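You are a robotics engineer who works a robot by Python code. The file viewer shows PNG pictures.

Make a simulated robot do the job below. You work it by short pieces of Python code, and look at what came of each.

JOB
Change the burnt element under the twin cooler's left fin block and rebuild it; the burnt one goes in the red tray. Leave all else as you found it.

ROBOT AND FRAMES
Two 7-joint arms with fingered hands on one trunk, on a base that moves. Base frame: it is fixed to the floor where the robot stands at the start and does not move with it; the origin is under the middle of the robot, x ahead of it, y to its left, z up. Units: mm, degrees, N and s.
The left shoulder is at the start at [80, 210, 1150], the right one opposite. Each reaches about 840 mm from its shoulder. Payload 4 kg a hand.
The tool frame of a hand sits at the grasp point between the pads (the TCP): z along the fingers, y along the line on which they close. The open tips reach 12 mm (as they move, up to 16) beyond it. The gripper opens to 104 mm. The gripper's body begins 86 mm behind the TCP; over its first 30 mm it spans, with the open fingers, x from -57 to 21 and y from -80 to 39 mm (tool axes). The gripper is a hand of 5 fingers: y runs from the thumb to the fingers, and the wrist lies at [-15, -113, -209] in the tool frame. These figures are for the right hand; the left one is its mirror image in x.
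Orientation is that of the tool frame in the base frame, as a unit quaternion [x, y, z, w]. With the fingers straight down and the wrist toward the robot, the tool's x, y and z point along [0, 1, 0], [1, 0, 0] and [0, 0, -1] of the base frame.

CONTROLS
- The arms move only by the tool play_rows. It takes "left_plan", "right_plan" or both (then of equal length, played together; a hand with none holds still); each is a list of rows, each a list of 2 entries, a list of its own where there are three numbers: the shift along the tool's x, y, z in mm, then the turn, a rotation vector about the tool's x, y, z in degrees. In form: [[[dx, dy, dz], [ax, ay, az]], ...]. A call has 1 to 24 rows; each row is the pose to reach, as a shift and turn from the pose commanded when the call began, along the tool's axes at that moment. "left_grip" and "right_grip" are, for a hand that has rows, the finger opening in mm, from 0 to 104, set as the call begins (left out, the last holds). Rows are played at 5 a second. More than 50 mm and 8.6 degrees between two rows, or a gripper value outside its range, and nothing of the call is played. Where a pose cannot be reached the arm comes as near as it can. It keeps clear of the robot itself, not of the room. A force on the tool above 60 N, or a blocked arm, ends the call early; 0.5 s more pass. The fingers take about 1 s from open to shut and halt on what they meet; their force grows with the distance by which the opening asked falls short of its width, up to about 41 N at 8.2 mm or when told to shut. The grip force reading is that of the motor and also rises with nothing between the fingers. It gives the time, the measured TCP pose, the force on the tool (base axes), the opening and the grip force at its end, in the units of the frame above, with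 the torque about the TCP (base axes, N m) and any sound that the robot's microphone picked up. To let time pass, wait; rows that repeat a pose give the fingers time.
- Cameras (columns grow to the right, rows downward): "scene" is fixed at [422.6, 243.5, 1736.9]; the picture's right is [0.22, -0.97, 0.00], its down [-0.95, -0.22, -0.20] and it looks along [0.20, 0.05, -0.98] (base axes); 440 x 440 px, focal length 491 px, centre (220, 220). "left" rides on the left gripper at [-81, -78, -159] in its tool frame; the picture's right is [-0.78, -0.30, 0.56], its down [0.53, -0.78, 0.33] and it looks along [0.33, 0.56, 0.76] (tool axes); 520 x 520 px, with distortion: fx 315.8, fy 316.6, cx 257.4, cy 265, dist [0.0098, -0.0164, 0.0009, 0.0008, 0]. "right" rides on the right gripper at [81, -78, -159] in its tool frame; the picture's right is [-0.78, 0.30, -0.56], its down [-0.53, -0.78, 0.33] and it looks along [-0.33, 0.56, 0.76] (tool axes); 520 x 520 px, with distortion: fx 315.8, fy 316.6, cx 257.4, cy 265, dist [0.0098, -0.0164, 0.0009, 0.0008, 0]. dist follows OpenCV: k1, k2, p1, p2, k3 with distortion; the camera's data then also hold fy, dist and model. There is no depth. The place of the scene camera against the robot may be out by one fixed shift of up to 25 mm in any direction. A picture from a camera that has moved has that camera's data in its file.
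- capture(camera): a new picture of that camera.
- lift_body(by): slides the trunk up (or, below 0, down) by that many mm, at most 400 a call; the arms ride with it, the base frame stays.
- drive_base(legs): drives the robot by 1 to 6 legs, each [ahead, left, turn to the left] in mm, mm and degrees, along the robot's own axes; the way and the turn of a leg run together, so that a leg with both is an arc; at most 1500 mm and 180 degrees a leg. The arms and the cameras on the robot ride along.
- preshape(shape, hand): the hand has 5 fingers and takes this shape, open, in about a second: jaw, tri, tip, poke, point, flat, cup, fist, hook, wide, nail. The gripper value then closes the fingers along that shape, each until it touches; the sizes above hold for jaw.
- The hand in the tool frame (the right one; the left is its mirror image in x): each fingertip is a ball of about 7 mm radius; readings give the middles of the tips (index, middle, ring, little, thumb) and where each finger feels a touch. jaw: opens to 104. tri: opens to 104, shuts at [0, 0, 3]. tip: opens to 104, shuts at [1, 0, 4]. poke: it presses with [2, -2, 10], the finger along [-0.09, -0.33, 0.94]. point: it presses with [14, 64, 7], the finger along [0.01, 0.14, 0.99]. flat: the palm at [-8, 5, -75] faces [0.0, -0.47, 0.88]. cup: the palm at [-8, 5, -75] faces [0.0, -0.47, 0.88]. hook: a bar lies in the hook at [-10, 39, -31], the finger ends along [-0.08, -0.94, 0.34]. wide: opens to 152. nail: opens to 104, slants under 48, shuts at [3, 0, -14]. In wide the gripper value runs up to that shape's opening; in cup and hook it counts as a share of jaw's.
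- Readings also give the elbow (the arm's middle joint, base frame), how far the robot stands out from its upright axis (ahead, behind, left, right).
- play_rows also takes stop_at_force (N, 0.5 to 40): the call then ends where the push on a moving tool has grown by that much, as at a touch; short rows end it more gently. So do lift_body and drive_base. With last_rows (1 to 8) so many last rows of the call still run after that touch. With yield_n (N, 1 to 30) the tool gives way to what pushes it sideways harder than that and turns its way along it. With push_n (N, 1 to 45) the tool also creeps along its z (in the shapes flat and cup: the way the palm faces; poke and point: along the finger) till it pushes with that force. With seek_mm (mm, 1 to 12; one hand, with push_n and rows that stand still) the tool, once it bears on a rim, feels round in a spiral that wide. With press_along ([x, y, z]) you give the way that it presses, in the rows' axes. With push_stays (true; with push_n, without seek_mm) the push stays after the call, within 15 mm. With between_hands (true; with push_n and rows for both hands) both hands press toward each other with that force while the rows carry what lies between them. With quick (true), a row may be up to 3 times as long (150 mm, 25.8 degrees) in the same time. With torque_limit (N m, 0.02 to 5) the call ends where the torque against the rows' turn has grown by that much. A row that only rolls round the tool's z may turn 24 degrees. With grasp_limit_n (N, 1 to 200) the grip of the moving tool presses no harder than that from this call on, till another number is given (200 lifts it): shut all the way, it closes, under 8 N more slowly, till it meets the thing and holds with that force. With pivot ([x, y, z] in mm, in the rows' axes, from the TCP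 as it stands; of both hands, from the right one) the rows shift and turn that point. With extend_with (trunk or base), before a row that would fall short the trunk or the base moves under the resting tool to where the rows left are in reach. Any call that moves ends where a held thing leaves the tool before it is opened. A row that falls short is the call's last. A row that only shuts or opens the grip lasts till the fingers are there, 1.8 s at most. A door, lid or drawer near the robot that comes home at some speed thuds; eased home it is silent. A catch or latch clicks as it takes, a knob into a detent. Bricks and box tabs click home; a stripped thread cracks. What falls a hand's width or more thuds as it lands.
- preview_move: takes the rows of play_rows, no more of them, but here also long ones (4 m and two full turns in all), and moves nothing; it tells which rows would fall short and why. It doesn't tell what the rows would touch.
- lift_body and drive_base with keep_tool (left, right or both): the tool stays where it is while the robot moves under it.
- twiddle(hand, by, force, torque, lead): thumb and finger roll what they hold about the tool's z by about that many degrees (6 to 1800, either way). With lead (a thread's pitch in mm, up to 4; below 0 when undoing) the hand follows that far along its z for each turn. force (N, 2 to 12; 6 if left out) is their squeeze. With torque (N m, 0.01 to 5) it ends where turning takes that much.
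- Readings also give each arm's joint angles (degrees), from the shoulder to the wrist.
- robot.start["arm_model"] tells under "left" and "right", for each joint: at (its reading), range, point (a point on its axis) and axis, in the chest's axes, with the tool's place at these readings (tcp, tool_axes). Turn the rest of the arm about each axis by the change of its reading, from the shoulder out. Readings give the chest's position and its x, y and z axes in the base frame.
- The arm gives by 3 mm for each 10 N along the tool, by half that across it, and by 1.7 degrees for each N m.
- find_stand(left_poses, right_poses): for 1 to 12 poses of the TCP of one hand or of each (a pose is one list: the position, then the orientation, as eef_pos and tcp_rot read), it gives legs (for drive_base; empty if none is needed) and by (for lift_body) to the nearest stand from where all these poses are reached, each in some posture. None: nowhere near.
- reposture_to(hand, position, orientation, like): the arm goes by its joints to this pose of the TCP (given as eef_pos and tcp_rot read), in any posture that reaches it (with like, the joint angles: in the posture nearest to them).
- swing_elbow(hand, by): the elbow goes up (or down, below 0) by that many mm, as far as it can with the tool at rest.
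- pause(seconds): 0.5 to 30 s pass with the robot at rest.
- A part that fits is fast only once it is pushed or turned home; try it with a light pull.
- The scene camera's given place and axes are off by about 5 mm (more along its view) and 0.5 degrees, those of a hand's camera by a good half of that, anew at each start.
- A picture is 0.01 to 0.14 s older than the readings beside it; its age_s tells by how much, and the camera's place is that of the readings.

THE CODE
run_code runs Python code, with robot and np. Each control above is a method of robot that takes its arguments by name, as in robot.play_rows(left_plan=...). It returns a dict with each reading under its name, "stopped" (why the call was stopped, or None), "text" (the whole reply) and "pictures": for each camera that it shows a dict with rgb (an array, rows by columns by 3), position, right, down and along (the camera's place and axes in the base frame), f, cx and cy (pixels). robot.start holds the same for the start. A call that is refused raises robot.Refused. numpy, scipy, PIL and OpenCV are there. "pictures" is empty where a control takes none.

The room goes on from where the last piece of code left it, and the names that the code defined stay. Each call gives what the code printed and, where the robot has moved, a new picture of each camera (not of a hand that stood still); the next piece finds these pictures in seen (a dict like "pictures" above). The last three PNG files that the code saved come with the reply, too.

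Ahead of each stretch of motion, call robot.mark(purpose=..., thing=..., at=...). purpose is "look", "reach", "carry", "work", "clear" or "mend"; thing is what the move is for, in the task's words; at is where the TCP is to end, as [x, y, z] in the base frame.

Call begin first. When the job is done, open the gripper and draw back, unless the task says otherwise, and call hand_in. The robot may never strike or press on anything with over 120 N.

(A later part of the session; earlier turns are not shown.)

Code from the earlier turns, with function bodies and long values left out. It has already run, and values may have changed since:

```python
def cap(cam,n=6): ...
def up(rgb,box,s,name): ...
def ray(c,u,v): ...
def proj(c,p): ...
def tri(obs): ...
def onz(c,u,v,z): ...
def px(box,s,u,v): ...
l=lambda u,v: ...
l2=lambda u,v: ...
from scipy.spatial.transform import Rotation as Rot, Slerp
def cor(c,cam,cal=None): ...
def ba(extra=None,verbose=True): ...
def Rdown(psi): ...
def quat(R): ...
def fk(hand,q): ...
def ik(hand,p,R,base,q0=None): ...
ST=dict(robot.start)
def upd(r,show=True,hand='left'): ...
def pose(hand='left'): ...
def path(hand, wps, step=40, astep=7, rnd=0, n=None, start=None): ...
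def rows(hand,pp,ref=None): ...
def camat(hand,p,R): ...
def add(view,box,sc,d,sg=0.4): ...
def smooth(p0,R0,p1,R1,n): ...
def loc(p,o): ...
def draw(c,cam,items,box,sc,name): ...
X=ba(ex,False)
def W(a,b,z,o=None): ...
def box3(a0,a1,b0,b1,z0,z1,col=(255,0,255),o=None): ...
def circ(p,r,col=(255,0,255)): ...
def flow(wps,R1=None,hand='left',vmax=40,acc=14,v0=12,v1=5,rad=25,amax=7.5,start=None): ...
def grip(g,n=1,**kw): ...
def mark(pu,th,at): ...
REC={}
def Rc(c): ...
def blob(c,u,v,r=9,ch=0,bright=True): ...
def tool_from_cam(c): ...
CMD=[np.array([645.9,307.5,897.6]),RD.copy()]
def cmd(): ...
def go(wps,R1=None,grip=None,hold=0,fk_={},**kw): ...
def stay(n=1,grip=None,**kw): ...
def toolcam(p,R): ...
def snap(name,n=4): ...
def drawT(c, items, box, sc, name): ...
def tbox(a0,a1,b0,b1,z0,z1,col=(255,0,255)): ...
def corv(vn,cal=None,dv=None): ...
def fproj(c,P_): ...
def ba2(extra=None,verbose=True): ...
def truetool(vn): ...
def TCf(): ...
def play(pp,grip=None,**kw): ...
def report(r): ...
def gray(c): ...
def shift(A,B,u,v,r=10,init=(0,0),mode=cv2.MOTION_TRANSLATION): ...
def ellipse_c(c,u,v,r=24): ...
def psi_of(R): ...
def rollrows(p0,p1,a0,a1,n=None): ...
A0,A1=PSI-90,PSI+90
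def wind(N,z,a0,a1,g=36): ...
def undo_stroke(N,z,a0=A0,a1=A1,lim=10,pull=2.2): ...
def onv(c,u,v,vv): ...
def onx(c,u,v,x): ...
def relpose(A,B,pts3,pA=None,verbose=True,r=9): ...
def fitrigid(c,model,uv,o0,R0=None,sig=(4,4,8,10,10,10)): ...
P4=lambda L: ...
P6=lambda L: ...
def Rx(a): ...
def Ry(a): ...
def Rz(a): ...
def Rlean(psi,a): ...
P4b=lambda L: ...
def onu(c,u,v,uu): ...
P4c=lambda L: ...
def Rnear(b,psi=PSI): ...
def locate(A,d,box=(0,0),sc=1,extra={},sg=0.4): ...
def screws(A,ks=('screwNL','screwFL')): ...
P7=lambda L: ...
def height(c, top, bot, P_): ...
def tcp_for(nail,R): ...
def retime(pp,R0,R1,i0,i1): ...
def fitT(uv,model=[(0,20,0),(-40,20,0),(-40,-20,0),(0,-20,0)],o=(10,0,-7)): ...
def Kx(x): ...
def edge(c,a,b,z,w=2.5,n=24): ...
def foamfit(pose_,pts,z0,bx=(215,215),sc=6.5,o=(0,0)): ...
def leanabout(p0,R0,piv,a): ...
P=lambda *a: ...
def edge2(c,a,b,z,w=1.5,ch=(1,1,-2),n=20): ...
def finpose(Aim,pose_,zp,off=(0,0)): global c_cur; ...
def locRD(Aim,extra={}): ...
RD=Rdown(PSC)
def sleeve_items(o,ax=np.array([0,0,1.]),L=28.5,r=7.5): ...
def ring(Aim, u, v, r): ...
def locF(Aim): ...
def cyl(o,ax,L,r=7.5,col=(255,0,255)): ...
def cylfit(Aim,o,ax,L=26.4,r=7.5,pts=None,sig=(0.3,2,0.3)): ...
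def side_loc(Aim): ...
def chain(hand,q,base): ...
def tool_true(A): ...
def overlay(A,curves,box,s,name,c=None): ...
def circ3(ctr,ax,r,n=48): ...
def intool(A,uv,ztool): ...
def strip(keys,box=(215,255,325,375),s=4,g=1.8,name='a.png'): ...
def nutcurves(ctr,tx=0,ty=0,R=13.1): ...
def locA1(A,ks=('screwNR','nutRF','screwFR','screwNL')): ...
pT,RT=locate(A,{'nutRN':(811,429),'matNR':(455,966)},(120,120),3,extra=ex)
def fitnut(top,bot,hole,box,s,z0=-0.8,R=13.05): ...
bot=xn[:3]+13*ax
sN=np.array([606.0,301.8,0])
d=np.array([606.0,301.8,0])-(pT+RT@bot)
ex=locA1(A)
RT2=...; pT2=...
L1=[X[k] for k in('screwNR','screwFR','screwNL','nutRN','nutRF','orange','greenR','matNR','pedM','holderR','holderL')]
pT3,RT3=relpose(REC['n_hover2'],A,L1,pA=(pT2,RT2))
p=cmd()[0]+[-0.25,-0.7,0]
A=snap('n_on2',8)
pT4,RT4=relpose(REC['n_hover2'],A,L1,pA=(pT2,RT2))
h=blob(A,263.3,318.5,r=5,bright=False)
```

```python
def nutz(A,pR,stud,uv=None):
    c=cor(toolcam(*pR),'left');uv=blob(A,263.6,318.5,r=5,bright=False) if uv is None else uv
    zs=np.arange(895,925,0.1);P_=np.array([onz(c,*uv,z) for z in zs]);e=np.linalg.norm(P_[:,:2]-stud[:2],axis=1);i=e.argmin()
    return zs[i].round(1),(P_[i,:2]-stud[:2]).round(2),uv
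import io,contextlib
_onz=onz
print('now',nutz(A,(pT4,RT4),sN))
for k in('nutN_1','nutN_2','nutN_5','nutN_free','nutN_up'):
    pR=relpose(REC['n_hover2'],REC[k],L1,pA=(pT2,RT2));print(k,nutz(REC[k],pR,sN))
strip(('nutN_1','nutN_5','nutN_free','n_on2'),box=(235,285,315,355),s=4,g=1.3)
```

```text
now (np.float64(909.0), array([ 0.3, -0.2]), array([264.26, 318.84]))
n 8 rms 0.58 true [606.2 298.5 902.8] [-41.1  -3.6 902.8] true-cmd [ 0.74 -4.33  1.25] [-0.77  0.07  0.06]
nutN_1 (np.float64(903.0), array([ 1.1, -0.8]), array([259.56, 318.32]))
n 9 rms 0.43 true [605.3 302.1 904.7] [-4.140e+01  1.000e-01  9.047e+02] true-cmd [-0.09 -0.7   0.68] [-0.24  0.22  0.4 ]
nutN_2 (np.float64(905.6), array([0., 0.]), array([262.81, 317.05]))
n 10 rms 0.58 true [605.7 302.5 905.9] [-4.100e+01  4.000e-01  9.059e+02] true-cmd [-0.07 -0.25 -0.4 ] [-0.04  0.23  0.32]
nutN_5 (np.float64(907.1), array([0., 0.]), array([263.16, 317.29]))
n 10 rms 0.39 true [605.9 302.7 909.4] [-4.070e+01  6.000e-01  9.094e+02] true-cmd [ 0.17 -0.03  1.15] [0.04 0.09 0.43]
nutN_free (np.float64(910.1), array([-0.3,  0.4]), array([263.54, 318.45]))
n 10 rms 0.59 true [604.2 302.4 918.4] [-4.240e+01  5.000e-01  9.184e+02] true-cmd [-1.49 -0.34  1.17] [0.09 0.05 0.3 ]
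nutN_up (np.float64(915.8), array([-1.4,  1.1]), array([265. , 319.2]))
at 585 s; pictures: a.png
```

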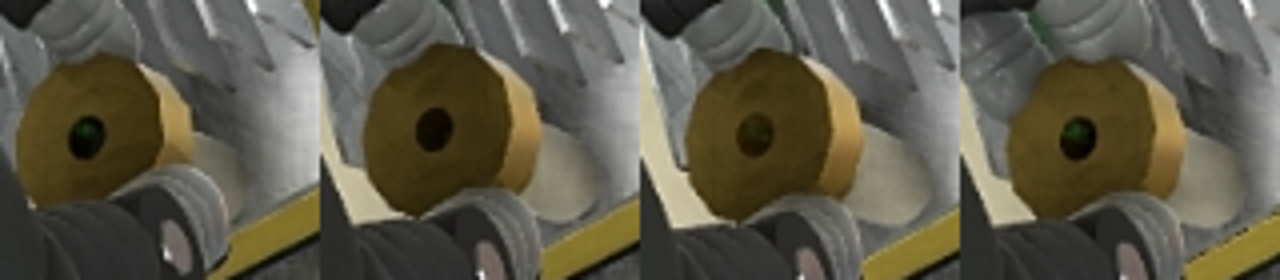

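```python
ERR=np.array([-0.73,0.22,0.]);NT=np.array([-0.3,-0.7,0.])
def axpose(stud,z,a):
    R=Rdown(a);p=stud-R@NT-ERR;p[2]=z;return p,R
def axrows(stud,z0,z1,a0,a1,n=None):
    n=n or int(np.ceil(abs(a1-a0)/20.));out=[]
    for i in range(1,n+1):
        t=i/n;t=0.7*t+0.3*(3*t*t-2*t**3);out.append(axpose(stud,z0+(z1-z0)*t,a0+(a1-a0)*t))
    return out
print(axpose(sN,908,A1)[0],cmd()[0],axpose(sN,908,A0)[0])
mark('work','thumb nut',[606,302,907.3])
CMD[0][2]=908.5
pp=[axpose(sN,907.9,A1)]+axrows(sN,907.9,907.3,A1,A0,11)
print(robot.preview_move(left_plan=rows('left',pp,cmd()))['text'])
r=play(pp,torque_limit=0.15)
print(ST['left_fingertips'],ST['left_joint angles'])
A=snap('n_s1',8)
overlay(A,[circ3(X[k],[0,0,1],3) for k in ('screwNL','screwFL','screwNR','screwFR','nutRN','nutRF','studN','studF','orange','matNR')],(120,60,520,460),3,'b.png')
up(A['rgb'],(230,285,310,365),8,'a.png')
```

```text
[607.37267469 301.98861871 908.        ] [607.49123509 301.98922657 908.3       ] [606.08732531 301.17138129 908.        ]
every row is in reach
left fingertips at the last pose, as now bent (base frame): [[591.0, 308.0, 903.0], [593.0, 290.0, 903.0], [615.0, 278.0, 972.0], [618.0, 266.0, 977.0], [625.0, 305.0, 904.0]]
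t 588.1 stop=None cmd [606.1 301.2 907.3] meas-cmd [ 0.5 -0.6  0.2] rot [-0.66  0.11  0.24] F [-1.2, 2.5, 1.6] T [0.03, 0.01, 0.04] gap 18.2 gf 10.5
    {'left_touch': [[-6.6, 12.1, 3.5], [5.3, 11.8, 3.1], None, None, [-0.8, -13.6, 2.7]]}
[[-9.1, 14.8, 3.4], [8.3, 16.3, 3.7], [25.5, -4.9, -64.2], [36.1, -6.0, -69.5], [-1.6, -18.4, 3.3]] [37.5, 92.8, -97.6, 82.6, 124.5, -104.1, -123.9]
at 588 s; pictures: scene, left, b.png, a.png
```

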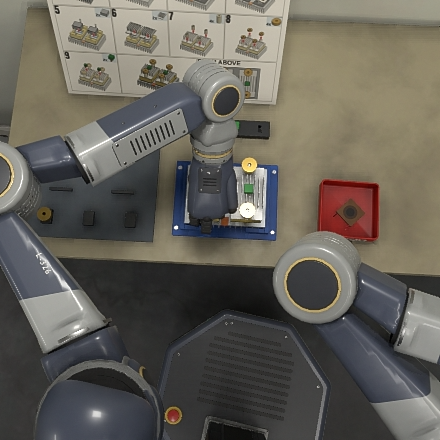

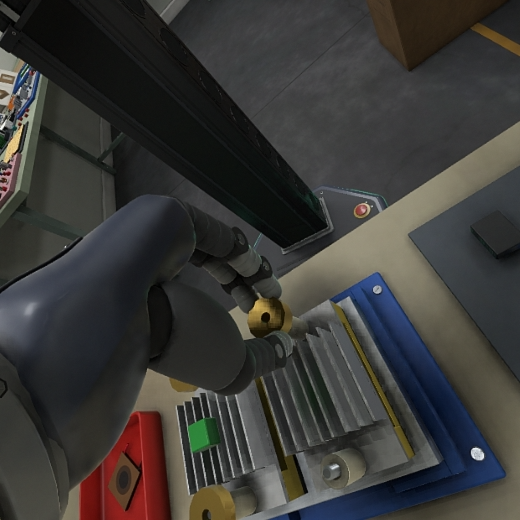

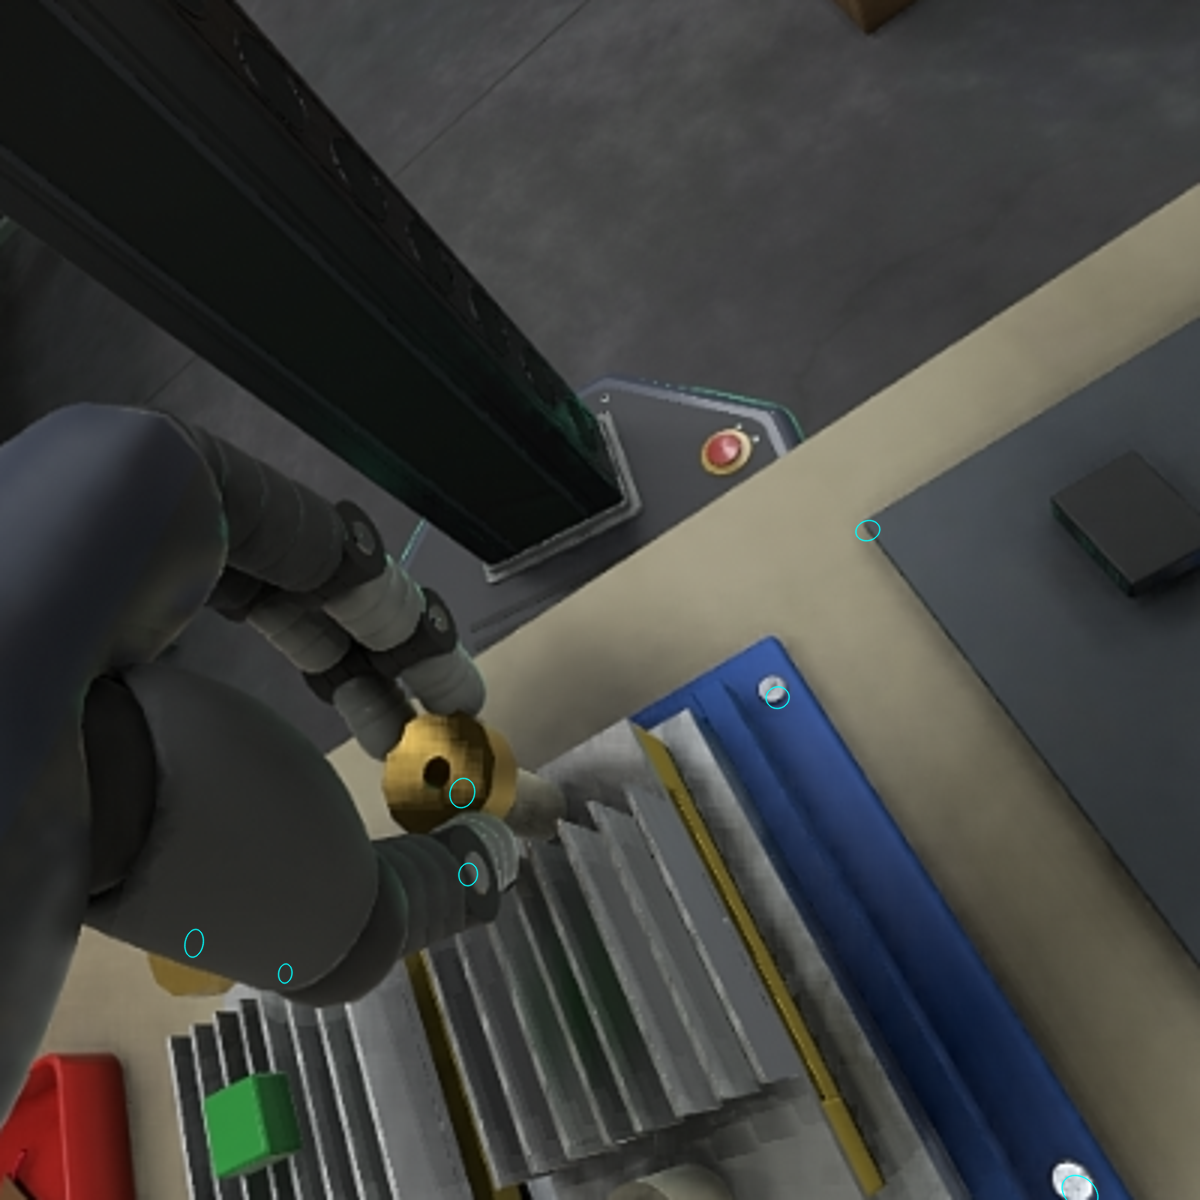

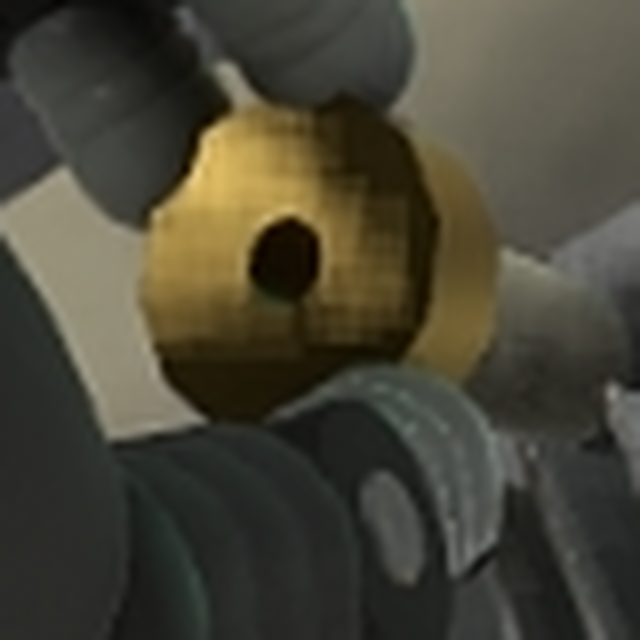

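```python
EN={A1:np.array([607.25,302.0,0]),A0:np.array([605.6,302.4,0])}
def axp(E,z,a):
    t=(A1-a)/(A1-A0);m=(E[A1]+E[A0])/2;h_=(E[A1]-E[A0])/2
    p=m+Rot.from_euler('z',a-A1,degrees=True).apply(h_);p[2]=z;return p,Rdown(a)
def axr(E,z0,z1,a0,a1,n=None):
    n=n or int(np.ceil(abs(a1-a0)/20.));out=[]
    for i in range(1,n+1):
        t=i/n;t=0.7*t+0.3*(3*t*t-2*t**3);out.append(axp(E,z0+(z1-z0)*t,a0+(a1-a0)*t))
    return out
def back(E,z,a0=A0,a1=A1,g=33):
    return play([axp(E,z,a0)]+axr(E,z,z,a0,a1),grip=g)
def turn(E,z0,z1,a0=A1,a1=A0,tl=0.1,f=9,n=None):
    r=play([axp(E,z0,a0)]*2,grip=0,grasp_limit_n=f)
    return play(axr(E,z0,z1,a0,a1,n or int(np.ceil(abs(a1-a0)/18.))),torque_limit=tl)
r=back(EN,907.0)
A=snap('n_b1',6);pR=relpose(REC['n_hover2'],A,L1,pA=(pT2,RT2));print(nutz(A,pR,sN))
up(A['rgb'],(215,265,325,375),7,'a.png')
```

```text
t 591.3 stop=None cmd [607.2 302.  907. ] meas-cmd [-0.2 -1.4  0.1] rot [-0.24 -0.1   0.24] F [-0.1, 0.1, 0.4] T [0.01, 0.01, 0.0] gap 33.0 gf 0.0
n 10 rms 0.36 true [606.3 302.1 907.5] [-4.040e+01 -1.000e-01  9.075e+02] true-cmd [-0.96  0.08  0.53] [-0.41  0.11  0.12]
(np.float64(908.0), array([0.1, 0. ]), array([263.43, 318.51]))
at 591 s; pictures: scene, left, a.png
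```

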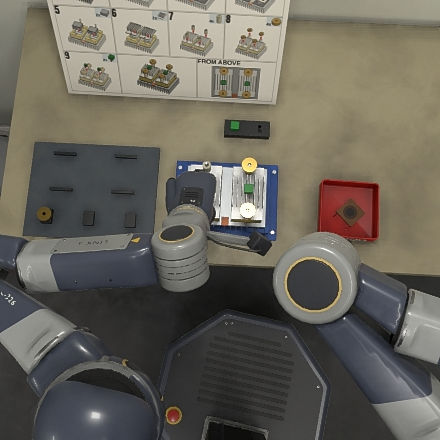

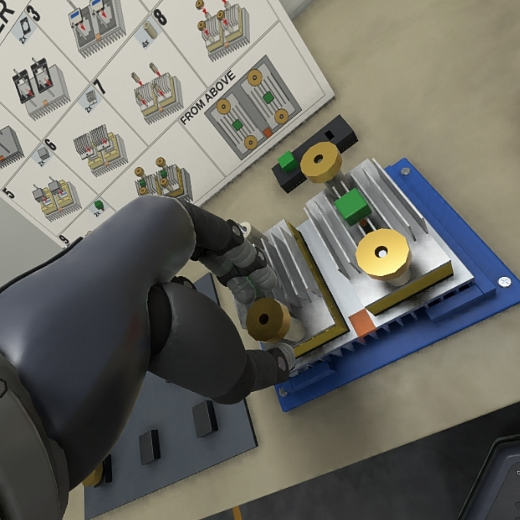

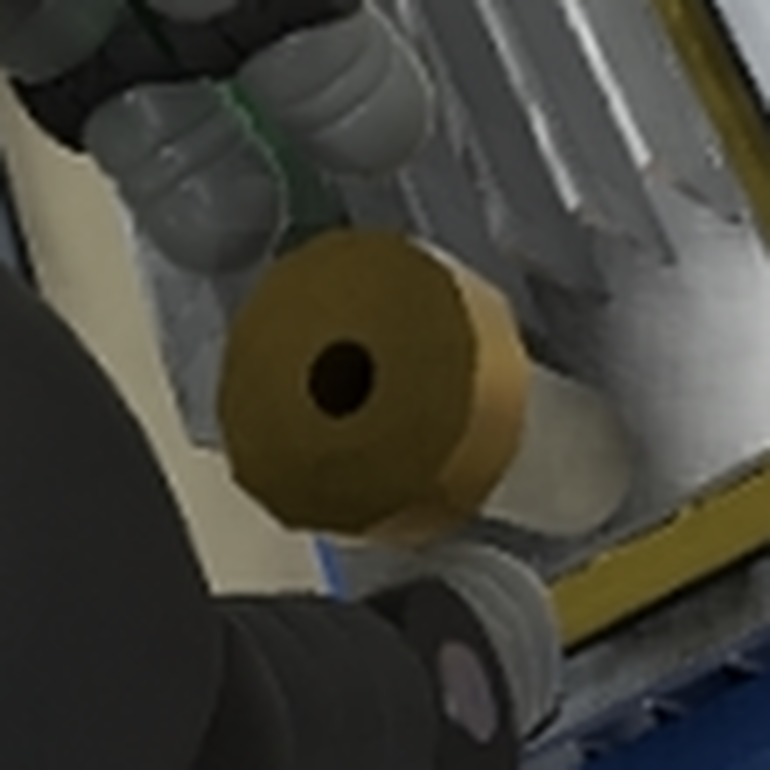

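```python
r=turn(EN,906.4,905.6)
if not r.get('stopped'):
    r=back(EN,905.8);r=turn(EN,905.8,905.2)
    if not r.get('stopped'): r=back(EN,905.3)
A=snap('n_b3',6);pR=relpose(REC['n_hover2'],A,L1,pA=(pT2,RT2));print(nutz(A,pR,sN))
up(A['rgb'],(215,265,325,375),7,'a.png')
```

```text
t 593.0 stop=None cmd [607.2 302.  906.4] meas-cmd [-0.2 -1.6 -0.8] rot [-0.09  0.07  0.08] F [-1.9, -0.9, 0.7] T [0.0, 0.0, -0.03] gap 19.0 gf 9.3
    {'left_touch': [[-4.4, 10.1, 3.7], [8.4, 11.2, 4.3], None, None, [0.1, -13.2, 3.3]]}
t 595.5 stop=None cmd [605.6 302.4 905.6] meas-cmd [ 0.8  0.4 -0.5] rot [ 0.09 -0.07  0.41] F [-1.4, 1.6, 1.1] T [-0.02, 0.05, 0.02] gap 18.9 gf 8.9
    {'left_touch': [[-6.2, 10.4, 4.0], [8.2, 10.0, 3.5], None, None, [0.3, -12.9, 2.8]]}
t 599.5 stop=None cmd [607.2 302.  905.8] meas-cmd [-0.9  0.  -1.1] rot [-0.3  -0.35  0.08] F [0.5, 1.3, 0.3] T [0.01, 0.02, 0.04] gap 33.5 gf 0.1
t 600.8 stop=None cmd [607.2 302.  905.8] meas-cmd [ 0.9 -0.9 -0.9] rot [-0.06 -0.25 -0.01] F [0.52, -0.09, 0.24] T [-0.01, -0.01, 0.0] gap 18.9 gf 5.8
    {'left_touch': [[-6.0, 8.8, 4.0], [7.1, 10.7, 3.1], None, None, [0.7, -14.1, 3.3]]}
t 603.4 stop=None cmd [605.6 302.4 905.2] meas-cmd [-0.6  1.4 -0.1] rot [-0.34  0.14 -0.01] F [0.3, 2.3, -0.2] T [-0.01, -0.02, 0.02] gap 18.8 gf 8.7
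    {'left_touch': [[-5.7, 8.8, 4.4], [7.1, 10.1, 2.9], None, None, [0.5, -13.8, 3.5]]}
t 607.4 stop=None cmd [607.2 302.  905.3] meas-cmd [-0.1  0.8 -0.6] rot [-0.14 -0.34  0.24] F [1.0, 1.2, -0.5] T [-0.03, 0.0, 0.01] gap 32.1 gf 0.2
n 9 rms 0.35 true [607.  302.7 905.8] [-3.960e+01  4.000e-01  9.058e+02] true-cmd [-0.24  0.74  0.47] [-0.36 -0.21 -0.04]
(np.float64(907.4), array([ 0.1, -0.1]), array([263.72, 318.82]))
at 607 s; pictures: scene, a.png
```

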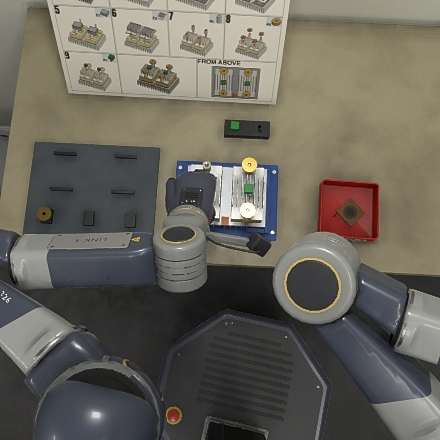

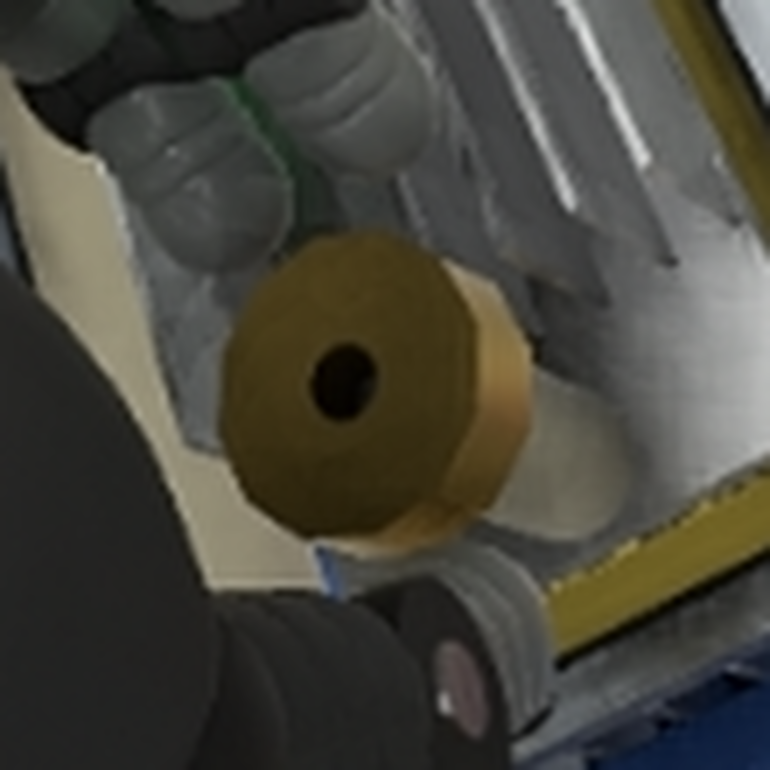

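```python
EN[A0]=np.array([605.4,302.8,0])
r=turn(EN,905.3,904.7)
if not r.get('stopped'):
    r=back(EN,904.8);r=turn(EN,904.8,904.2)
    if not r.get('stopped'): r=back(EN,904.3)
A=snap('n_b5',8);pR=relpose(REC['n_hover2'],A,L1,pA=(pT2,RT2));print(nutz(A,pR,sN))
strip(('n_b1','n_b3','n_b5'),box=(235,285,320,360),s=5,g=1.3)
```

```text
t 609.1 stop=None cmd [607.2 302.  905.3] meas-cmd [ 2.2 -0.3 -0.3] rot [-0.09  0.07  0.16] F [0.41, -0.39, 0.04] T [-0.03, -0.03, 0.01] gap 16.1 gf 6.6
    {'left_touch': [[-6.2, 8.0, 3.7], [7.0, 9.9, 4.2], None, None, [1.6, -16.2, 2.3]]}
t 611.7 stop=None cmd [605.4 302.8 904.7] meas-cmd [0.5 1.3 0.8] rot [-0.1   0.24  0.41] F [-2.7, 2.3, 0.5] T [0.02, 0.0, 0.05] gap 14.8 gf 9.1
    {'left_touch': [[-7.5, 9.0, 4.2], [7.7, 9.7, 4.3], None, None, [1.3, -13.9, 3.2]]}
t 615.8 stop=None cmd [607.2 302.  904.8] meas-cmd [-0.  -0.5 -0.9] rot [-0.06 -0.25  0.41] F [0.3, 0.0, -0.5] T [-0.01, 0.01, 0.01] gap 34.2 gf 0.0
t 617.3 stop=None cmd [607.2 302.  904.8] meas-cmd [-0.1 -0.4 -1.1] rot [-0.07 -0.09  0.24] F [0.33, -0.11, 0.31] T [0.01, -0.02, 0.03] gap 19.9 gf 6.6
    {'left_touch': [[-6.2, 9.9, 4.2], [8.3, 11.1, 3.5], None, None, [1.2, -13.3, 3.4]]}
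t 620.0 stop=None cmd [605.4 302.8 904.2] meas-cmd [ 0.4 -0.3 -1.5] rot [-0.36  0.46  0.08] F [-1.1, 2.3, 0.0] T [0.03, 0.04, 0.02] gap 18.1 gf 9.0
    {'left_touch': [[-5.4, 9.9, 3.2], [6.5, 10.3, 4.8], None, None, [0.4, -14.2, 2.9]]}
t 623.9 stop=None cmd [607.2 302.  904.3] meas-cmd [0.6 2.3 0.3] rot [-0.45 -0.52 -0.01] F [0.2, 1.6, -0.2] T [0.02, 0.02, -0.04] gap 32.9 gf 0.0
n 9 rms 0.31 true [607.1 302.8 905. ] [-3.95e+01  5.00e-01  9.05e+02] true-cmd [-0.18  0.83  0.68] [-0.38 -0.37 -0.19]
(np.float64(906.2), array([ 0.2, -0.1]), array([264.23, 318.82]))
at 624 s; pictures: scene, a.png
```

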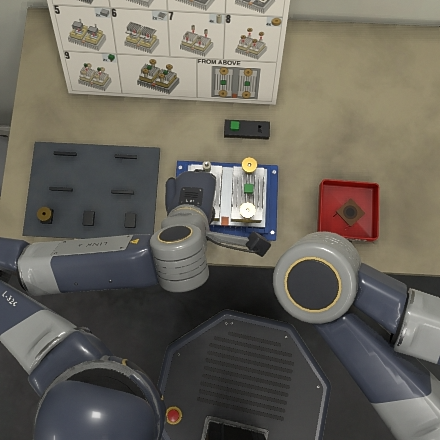

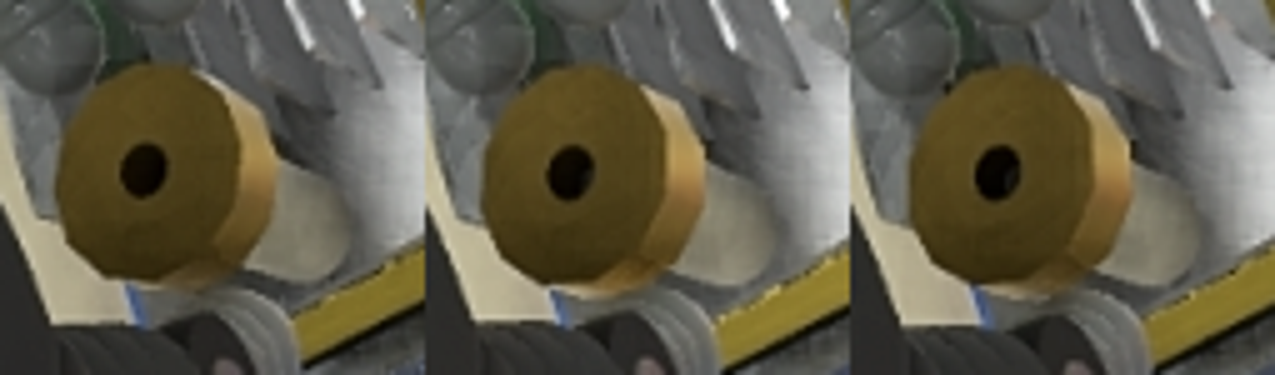

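```python
z=904.3
for i in range(3):
    r=turn(EN,z,z-0.55,tl=0.07);z-=0.5
    if r.get('stopped'): break
    r=back(EN,z)
A=snap('n_b8',8)
if not r.get('stopped'):
    pR=relpose(REC['n_hover2'],A,L1,pA=(pT2,RT2));print(nutz(A,pR,sN))
strip(('n_b3','n_b5','n_b8'),box=(235,285,320,360),s=5,g=1.3)
```

```text
t 625.6 stop=None cmd [607.2 302.  904.3] meas-cmd [-0.6  0.9  0.1] rot [-0.15 -0.17 -0.17] F [0.22, -0.26, 0.19] T [0.01, 0.04, 0.02] gap 18.7 gf 6.4
    {'left_touch': [[-6.5, 8.4, 3.6], [6.7, 9.4, 4.6], None, None, [1.0, -15.2, 2.9]]}
t 628.2 stop=None cmd [605.4 302.8 903.8] meas-cmd [1.3 0.3 0.8] rot [-0.1   0.24 -0.01] F [-2.5, -0.9, 1.0] T [-0.05, 0.04, 0.04] gap 17.2 gf 9.2
    {'left_touch': [[-5.9, 8.8, 3.4], [7.9, 10.4, 4.5], None, None, [1.4, -14.8, 2.9]]}
t 632.1 stop=None cmd [607.2 302.  903.8] meas-cmd [0.  0.1 0.3] rot [-0.14 -0.34  0.32] F [0.5, 0.0, 0.0] T [-0.01, -0.01, 0.01] gap 32.5 gf 0.0
t 633.8 stop=None cmd [607.2 302.  903.8] meas-cmd [-1.   0.5 -1.9] rot [ 0.01 -0.16  0.24] F [-0.49, -0.41, 0.12] T [-0.01, 0.0, -0.01] gap 18.0 gf 9.1
    {'left_touch': [[-7.5, 9.4, 4.2], [6.9, 10.0, 3.5], None, None, [1.0, -13.4, 2.7]]}
t 636.5 stop=None cmd [605.4 302.8 903.2] meas-cmd [ 0.6  1.3 -0.6] rot [ 0.01 -0.16 -0.01] F [-0.7, 2.0, 2.3] T [-0.02, 0.01, 0.02] gap 16.8 gf 9.4
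    {'left_touch': [[-6.9, 10.1, 3.7], [6.6, 11.1, 3.6], None, None, [1.3, -12.9, 2.9]]}
t 640.3 stop=None cmd [607.2 302.  903.3] meas-cmd [ 1.5 -0.5 -0.2] rot [-0.45 -0.52  0.08] F [-0.1, -0.3, 0.5] T [-0.01, -0.02, -0.02] gap 31.7 gf 0.0
t 642.0 stop=None cmd [607.2 302.  903.3] meas-cmd [ 0.  -0.1  0. ] rot [-0.15 -0.17 -0.01] F [-0.67, -0.41, -0.06] T [0.02, 0.05, 0.04] gap 16.5 gf 9.2
    {'left_touch': [[-7.0, 10.0, 4.0], [6.8, 10.8, 3.8], None, None, [0.9, -12.9, 3.0]]}
t 644.6 stop=None cmd [605.4 302.8 902.8] meas-cmd [0.1 1.1 0.2] rot [-0.16 -0.01  0.41] F [0.6, 2.0, 1.5] T [-0.02, 0.0, 0.03] gap 16.2 gf 9.3
    {'left_touch': [[-7.1, 9.9, 4.6], [7.8, 10.9, 4.6], None, None, [0.5, -13.4, 3.0]]}
t 648.5 stop=None cmd [607.2 302.  902.8] meas-cmd [-0.4  0.8 -1.1] rot [-0.31 -0.19  0.16] F [-0.5, -0.9, 0.3] T [-0.04, 0.02, 0.02] gap 30.2 gf 0.1
n 9 rms 0.46 true [606.5 302.2 902.5] [-40.2  -0.  902.5] true-cmd [-0.75  0.17 -0.25] [-0.27 -0.12  0.09]
(np.float64(904.5), array([ 0.1, -0.1]), array([262.4 , 318.21]))
at 649 s; pictures: scene, a.png
```

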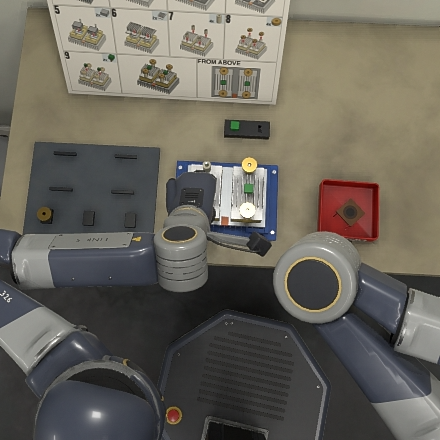

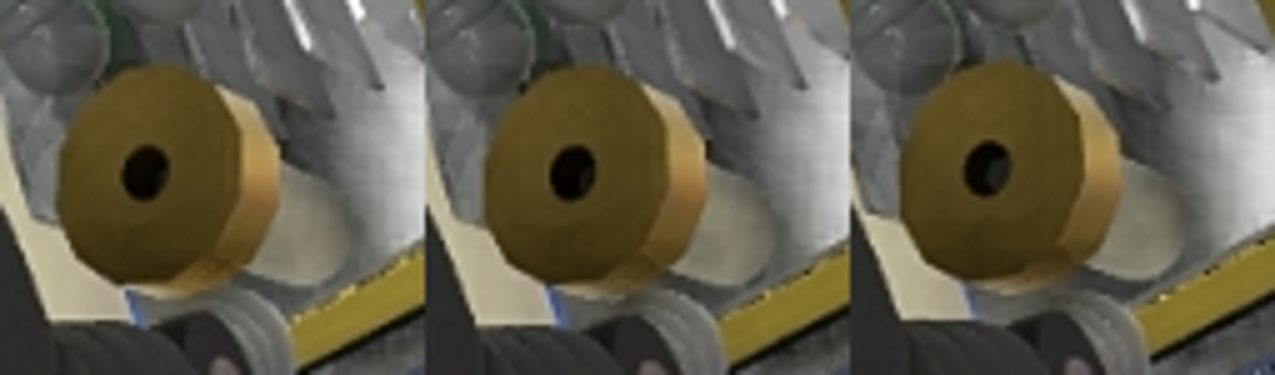

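```python
r=turn(EN,902.8,902.3,tl=0.06,n=18)
print(r['text'][:600])
A=snap('n_t9',6)
up(A['rgb'],(215,265,325,375),7,'a.png')
```

```text
t 649.9 stop=None cmd [607.2 302.  902.8] meas-cmd [ 0.1 -0.4 -1.7] rot [ 0.09 -0.07  0.16] F [-0.8, -0.21, 0.13] T [0.01, -0.02, 0.04] gap 16.0 gf 8.9
    {'left_touch': [[-6.7, 9.3, 3.8], [6.4, 10.9, 3.4], None, None, [1.0, -14.0, 2.9]]}
planned end [605.4 302.8 902.3]
t 652.6 stop=stopped in row 10 (left hand): the torque grew by the amount asked; the commanded pose is now the measured one cmd [605.4 302.8 902.3] meas-cmd [ 0.8 -0.1 -1. ] rot [-0.26 -0.11 87.52] F [1.0, 1.4, 0.6] T [0.0, -0.01, 0.1] gap 16.5 gf 9.1
    {'left_touch': [[-7.0, 10.9, 3.8], [6.0, 10.1, 2.5], None, None, [-0.5, -13.1, 3.0]]}
time_s: 652.6
left_eef_pos: [606.2, 302.7, 901.3]
left_tcp_rot: [0.998, 0.059, 0.002, 0.001]
left_wrist_force: [1.0, 1.4, 0.6]
left_ft_torque: [0.0, -0.01, 0.1]
left_finger_gap: 16.5
left_grasp_force: 9.1
left_shape: tri
left_fingertips: [[-7.8, 16.3, 3.9], [9.0, 14.6, 2.5], [25.0, -4.1, -65.3], [36.4, -4.3, -69.9], [-0.3, -18.5, 3.4]]
left_touch: [[-7.0, 10.9, 3.8], [6.0, 10.1, 2.5], -, -, [-0.5, -13.1, 3.0]]
left_joint angles: [69.2, 83.8, -91.8, 107.7, 111.2, -64.5, -51.0]
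left_elbow: [383.0, 617.3, 1110.7]
right_eef_pos: [560.7, -140.3, 1019.5]
right_tcp_rot: [0.708, 0.706, -0.001, 0.0]
ri
at 653 s; pictures: scene, left, a.png
```

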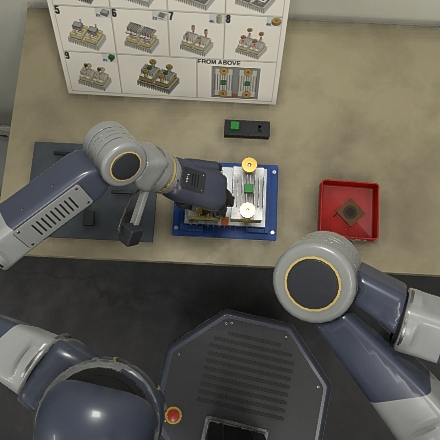

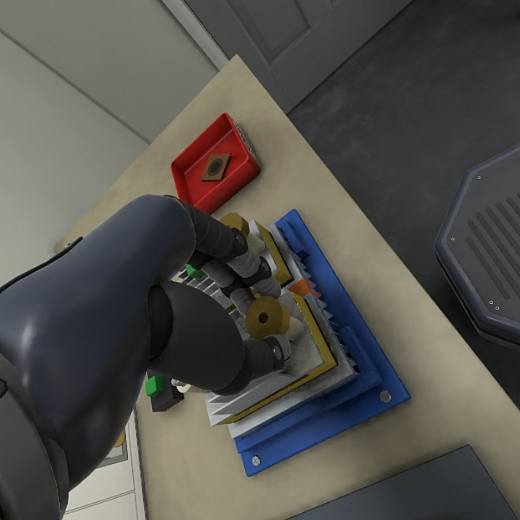

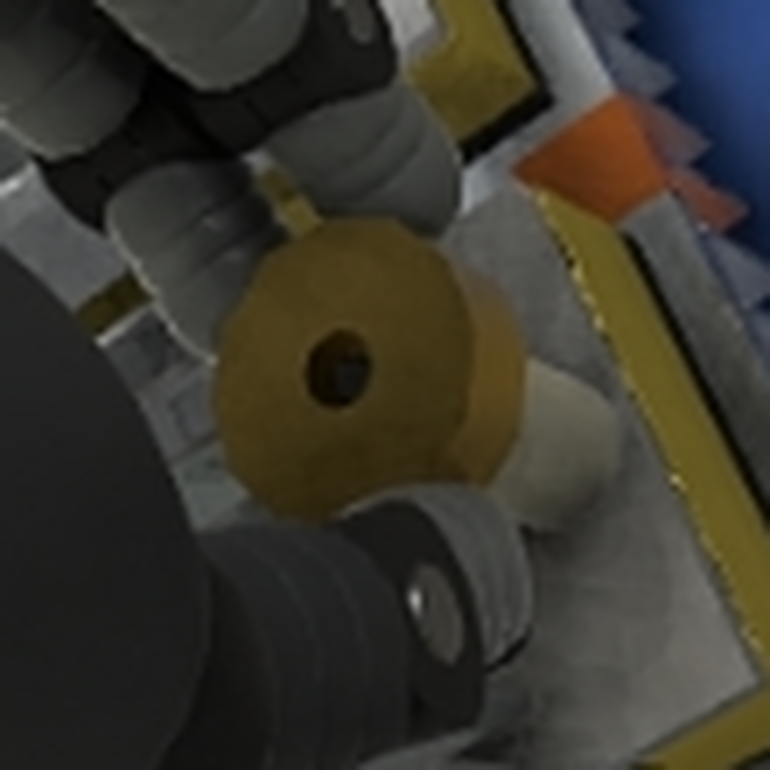

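```python
CMD[0],CMD[1]=pose();A['cmd']=cmd()
pR=locate(A,{},extra=screws(A));print(nutz(A,pR,sN))
CMD[0]=pR[0]-[-0.5,0.3,0.2]
NP=W(-51.0,301.6,829.6);print(NP)
S=cap('scene',4);cS=cor(S,'scene');uv=proj(cS,NP);print(uv,blob(S,*uv,r=3,bright=False))
pp=flow([cmd()[0]+[0,0,24],(cmd()[0]+NP)/2*[1,1,0]+[0,0,930],NP+[0,0,45],NP+[0,0,18]],RD,start=cmd(),vmax=40,v0=5,v1=5)
print(len(pp),robot.preview_move(left_plan=rows('left',pp,cmd()))['text'])
```

```text
rms 0.22 true [-3.970e+01 -4.000e-01  9.024e+02] true-cmd [ 0.86 -0.78  1.07] [ 0.02  0.12 -0.04]
(np.float64(904.1), array([0.3, 0.2]), array([262.91, 317.65]))
[546.33070335 597.94832134 829.6       ]
[ 43.64346106 213.49684286] [ 46.04 215.02]
13 every row is in reach
left fingertips at the last pose, as now bent (base frame): [[541.0, 582.0, 844.0], [558.0, 587.0, 845.0], [571.0, 607.0, 913.0], [582.0, 610.0, 918.0], [544.0, 618.0, 845.0]]
at 653 s; pictures: scene
```

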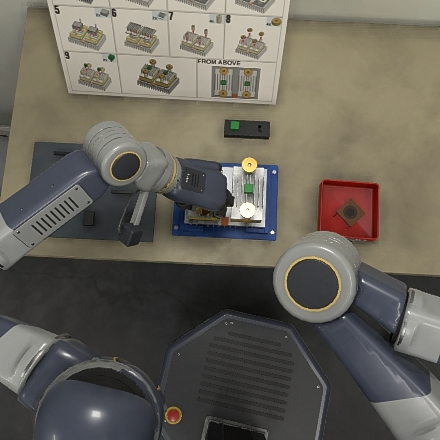

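```python
mark('clear','near thumb nut',(cmd()[0]+[0,0,24]).tolist())
r=stay(1,grip=38)
mark('reach','far thumb nut',(NP+[0,0,-1.3]).tolist())
r=go([cmd()[0]+[0,0,26],(cmd()[0]+NP)/2*[1,1,0]+[0,0,925],NP+[0,0,45],NP+[0,0,17]],RD,fk_=dict(vmax=40,v0=6,v1=4,rad=20))
A=snap('f_hover',8);c=cor(A,'left');uv=proj(c,NP);b_=blob(A,*uv,r=5,bright=False);print(uv,b_,onz(c,*b_,829.6),intool(A,b_,17),ST['left_fingertips'])
up(A['rgb'],(215,255,335,385),7,'a.png')
```

```text
t 654.3 stop=None cmd [607.6 301.6 902.2] meas-cmd [-1.7 -0.  -0.5] rot [ 0.11  0.12 -0.23] F [0.24, 0.22, -0.31] T [0.0, -0.01, -0.01] gap 38.4 gf 0.1
t 657.4 stop=None cmd [546.3 597.9 846.6] meas-cmd [0.9 0.3 0.1] rot [ 0.12 -0.1  -0.39] F [0.2, 0.2, -0.2] T [-0.03, 0.01, 0.02] gap 38.8 gf 0.1
[277.87510885 322.34974407] [278.48 322.63] [545.9 598.3 829.6] [-0.7  0.5 17. ] [[-9.0, 26.1, 5.0], [9.0, 24.5, 4.2], [25.3, -7.0, -56.1], [36.2, -7.7, -61.3], [-0.5, -27.3, 3.0]]
at 657 s; pictures: scene, left, a.png
```

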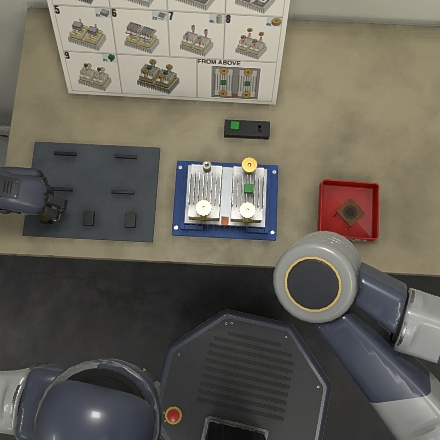

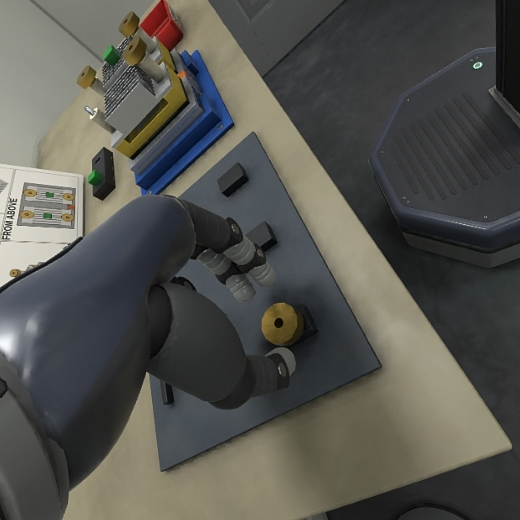

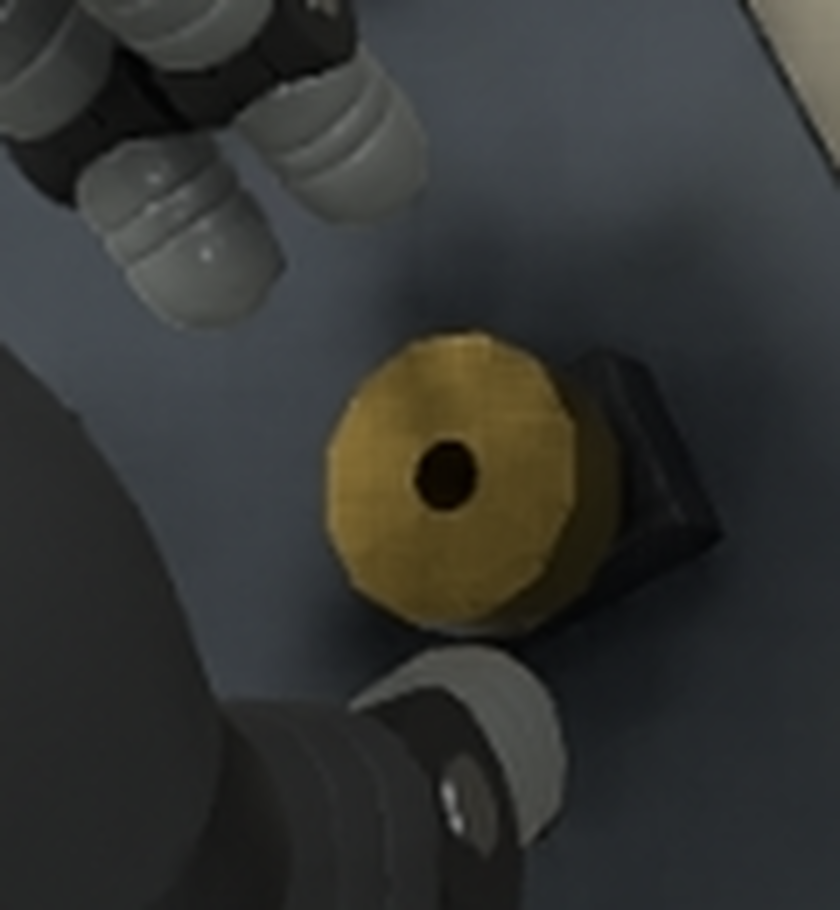

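```python
p=cmd()[0]+RD@np.array([-0.4,0.9,0]);p[2]=828.3
r=go([p],RD,fk_=dict(vmax=7,v0=4,v1=2),stop_at_force=3)
r=stay(3,grip=0,grasp_limit_n=9)
A=snap('f_grip',8);print(blob(A,263.5,318.5,r=5,bright=False),ST['left_fingertips'])
strip(('floor7','f_grip'),box=(225,270,315,370),s=7,g=1.3)
```

```text
t 658.6 stop=None cmd [546.1 597.  828.3] meas-cmd [0.5 1.4 0.7] rot [ 0.23  0.02 -0.27] F [-0.3, 0.3, 0.1] T [-0.01, 0.03, 0.01] gap 38.8 gf 0.2
t 660.3 stop=None cmd [546.1 597.  828.3] meas-cmd [0.5 1.4 1. ] rot [ 0.23  0.02 -0.27] F [0.01, -0.06, 0.04] T [0.01, 0.05, 0.0] gap 19.5 gf 6.4
    {'left_touch': [[-6.1, 11.2, 3.7], [4.9, 11.5, 3.7], None, None, [0.4, -14.5, 3.3]]}
[265.23 318.78] [[-7.4, 16.1, 3.9], [9.3, 14.6, 3.9], [24.7, -7.9, -61.1], [35.1, -8.2, -66.3], [0.0, -18.8, 2.2]]
at 660 s; pictures: scene, left, a.png
```

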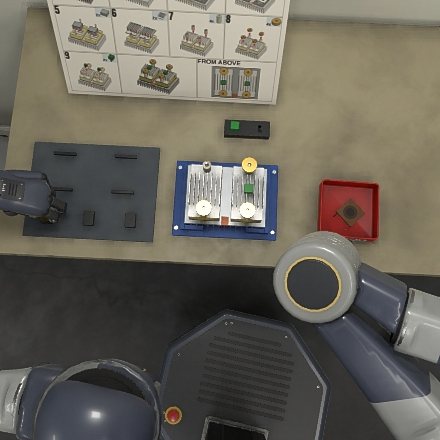

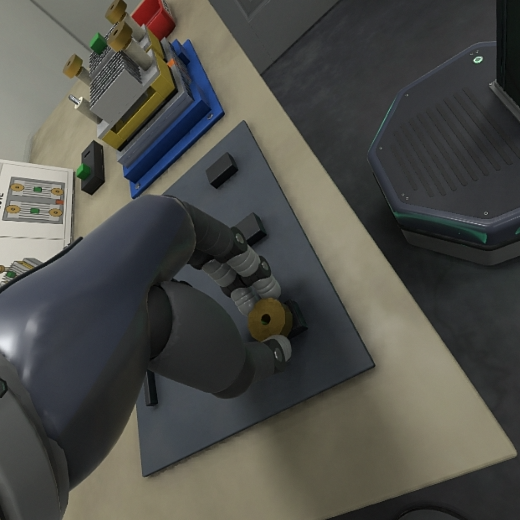

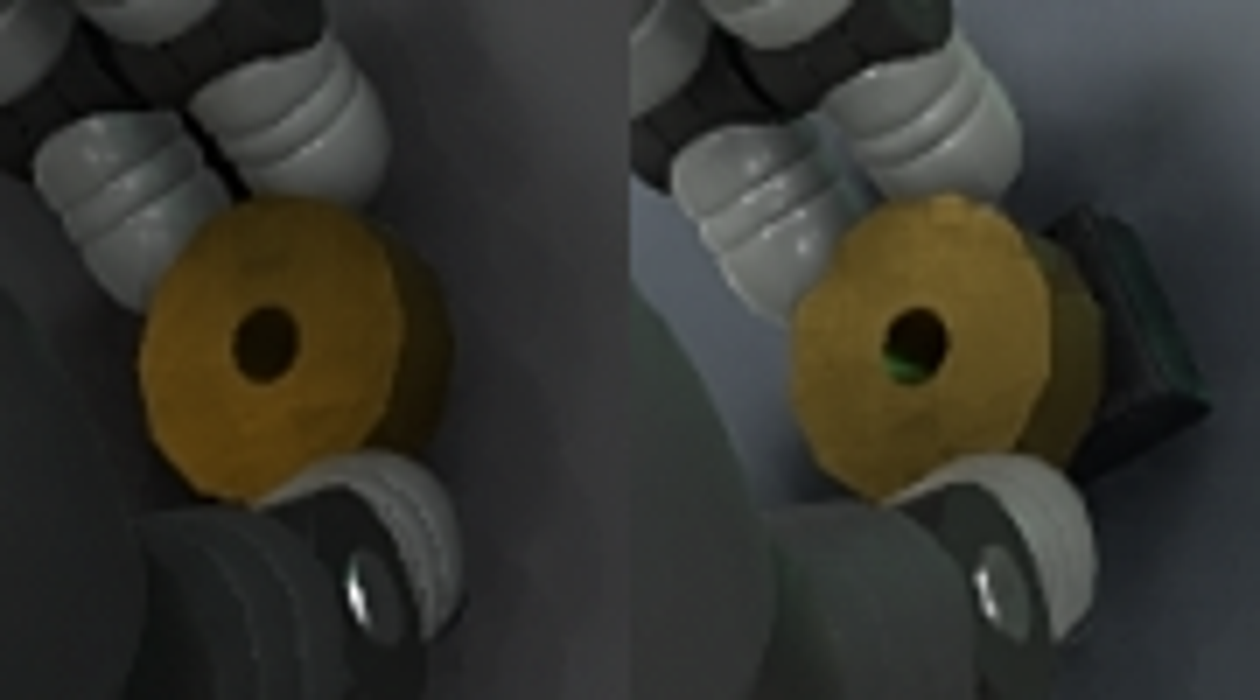

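```python
L2=[X[k] for k in('screwNL','screwFL','matNR','pedM','nutRN','nutRF','holderR','greenR','orange','hsNL','plNL','plFL')]+[W(-96,337,805.)]
old=REC['nutF_on_ped']
overlay(A,[circ3(q,[0,0,1],3) for q in L2],(40,0,440,400),3,'b.png')
print(tool_from_cam(A)[0],tool_from_cam(REC['f_hover'])[0])
pR=relpose(REC['f_hover'],A,L2,pA=tool_from_cam(REC['f_hover']))
c=cor(toolcam(*pR),'left');c1=cor(REC['f_hover'],'left')
```

```text
[547.61237829 598.41781499 829.47886725] [546.44798343 598.87412117 846.71556294]
n 10 rms 0.90 true [546.7 598.3 830.8] [-50.6 301.9 830.8] true-cmd [0.59 1.31 2.51] [ 0.42 -0.35 -0.27]
at 660 s; pictures: b.png
```

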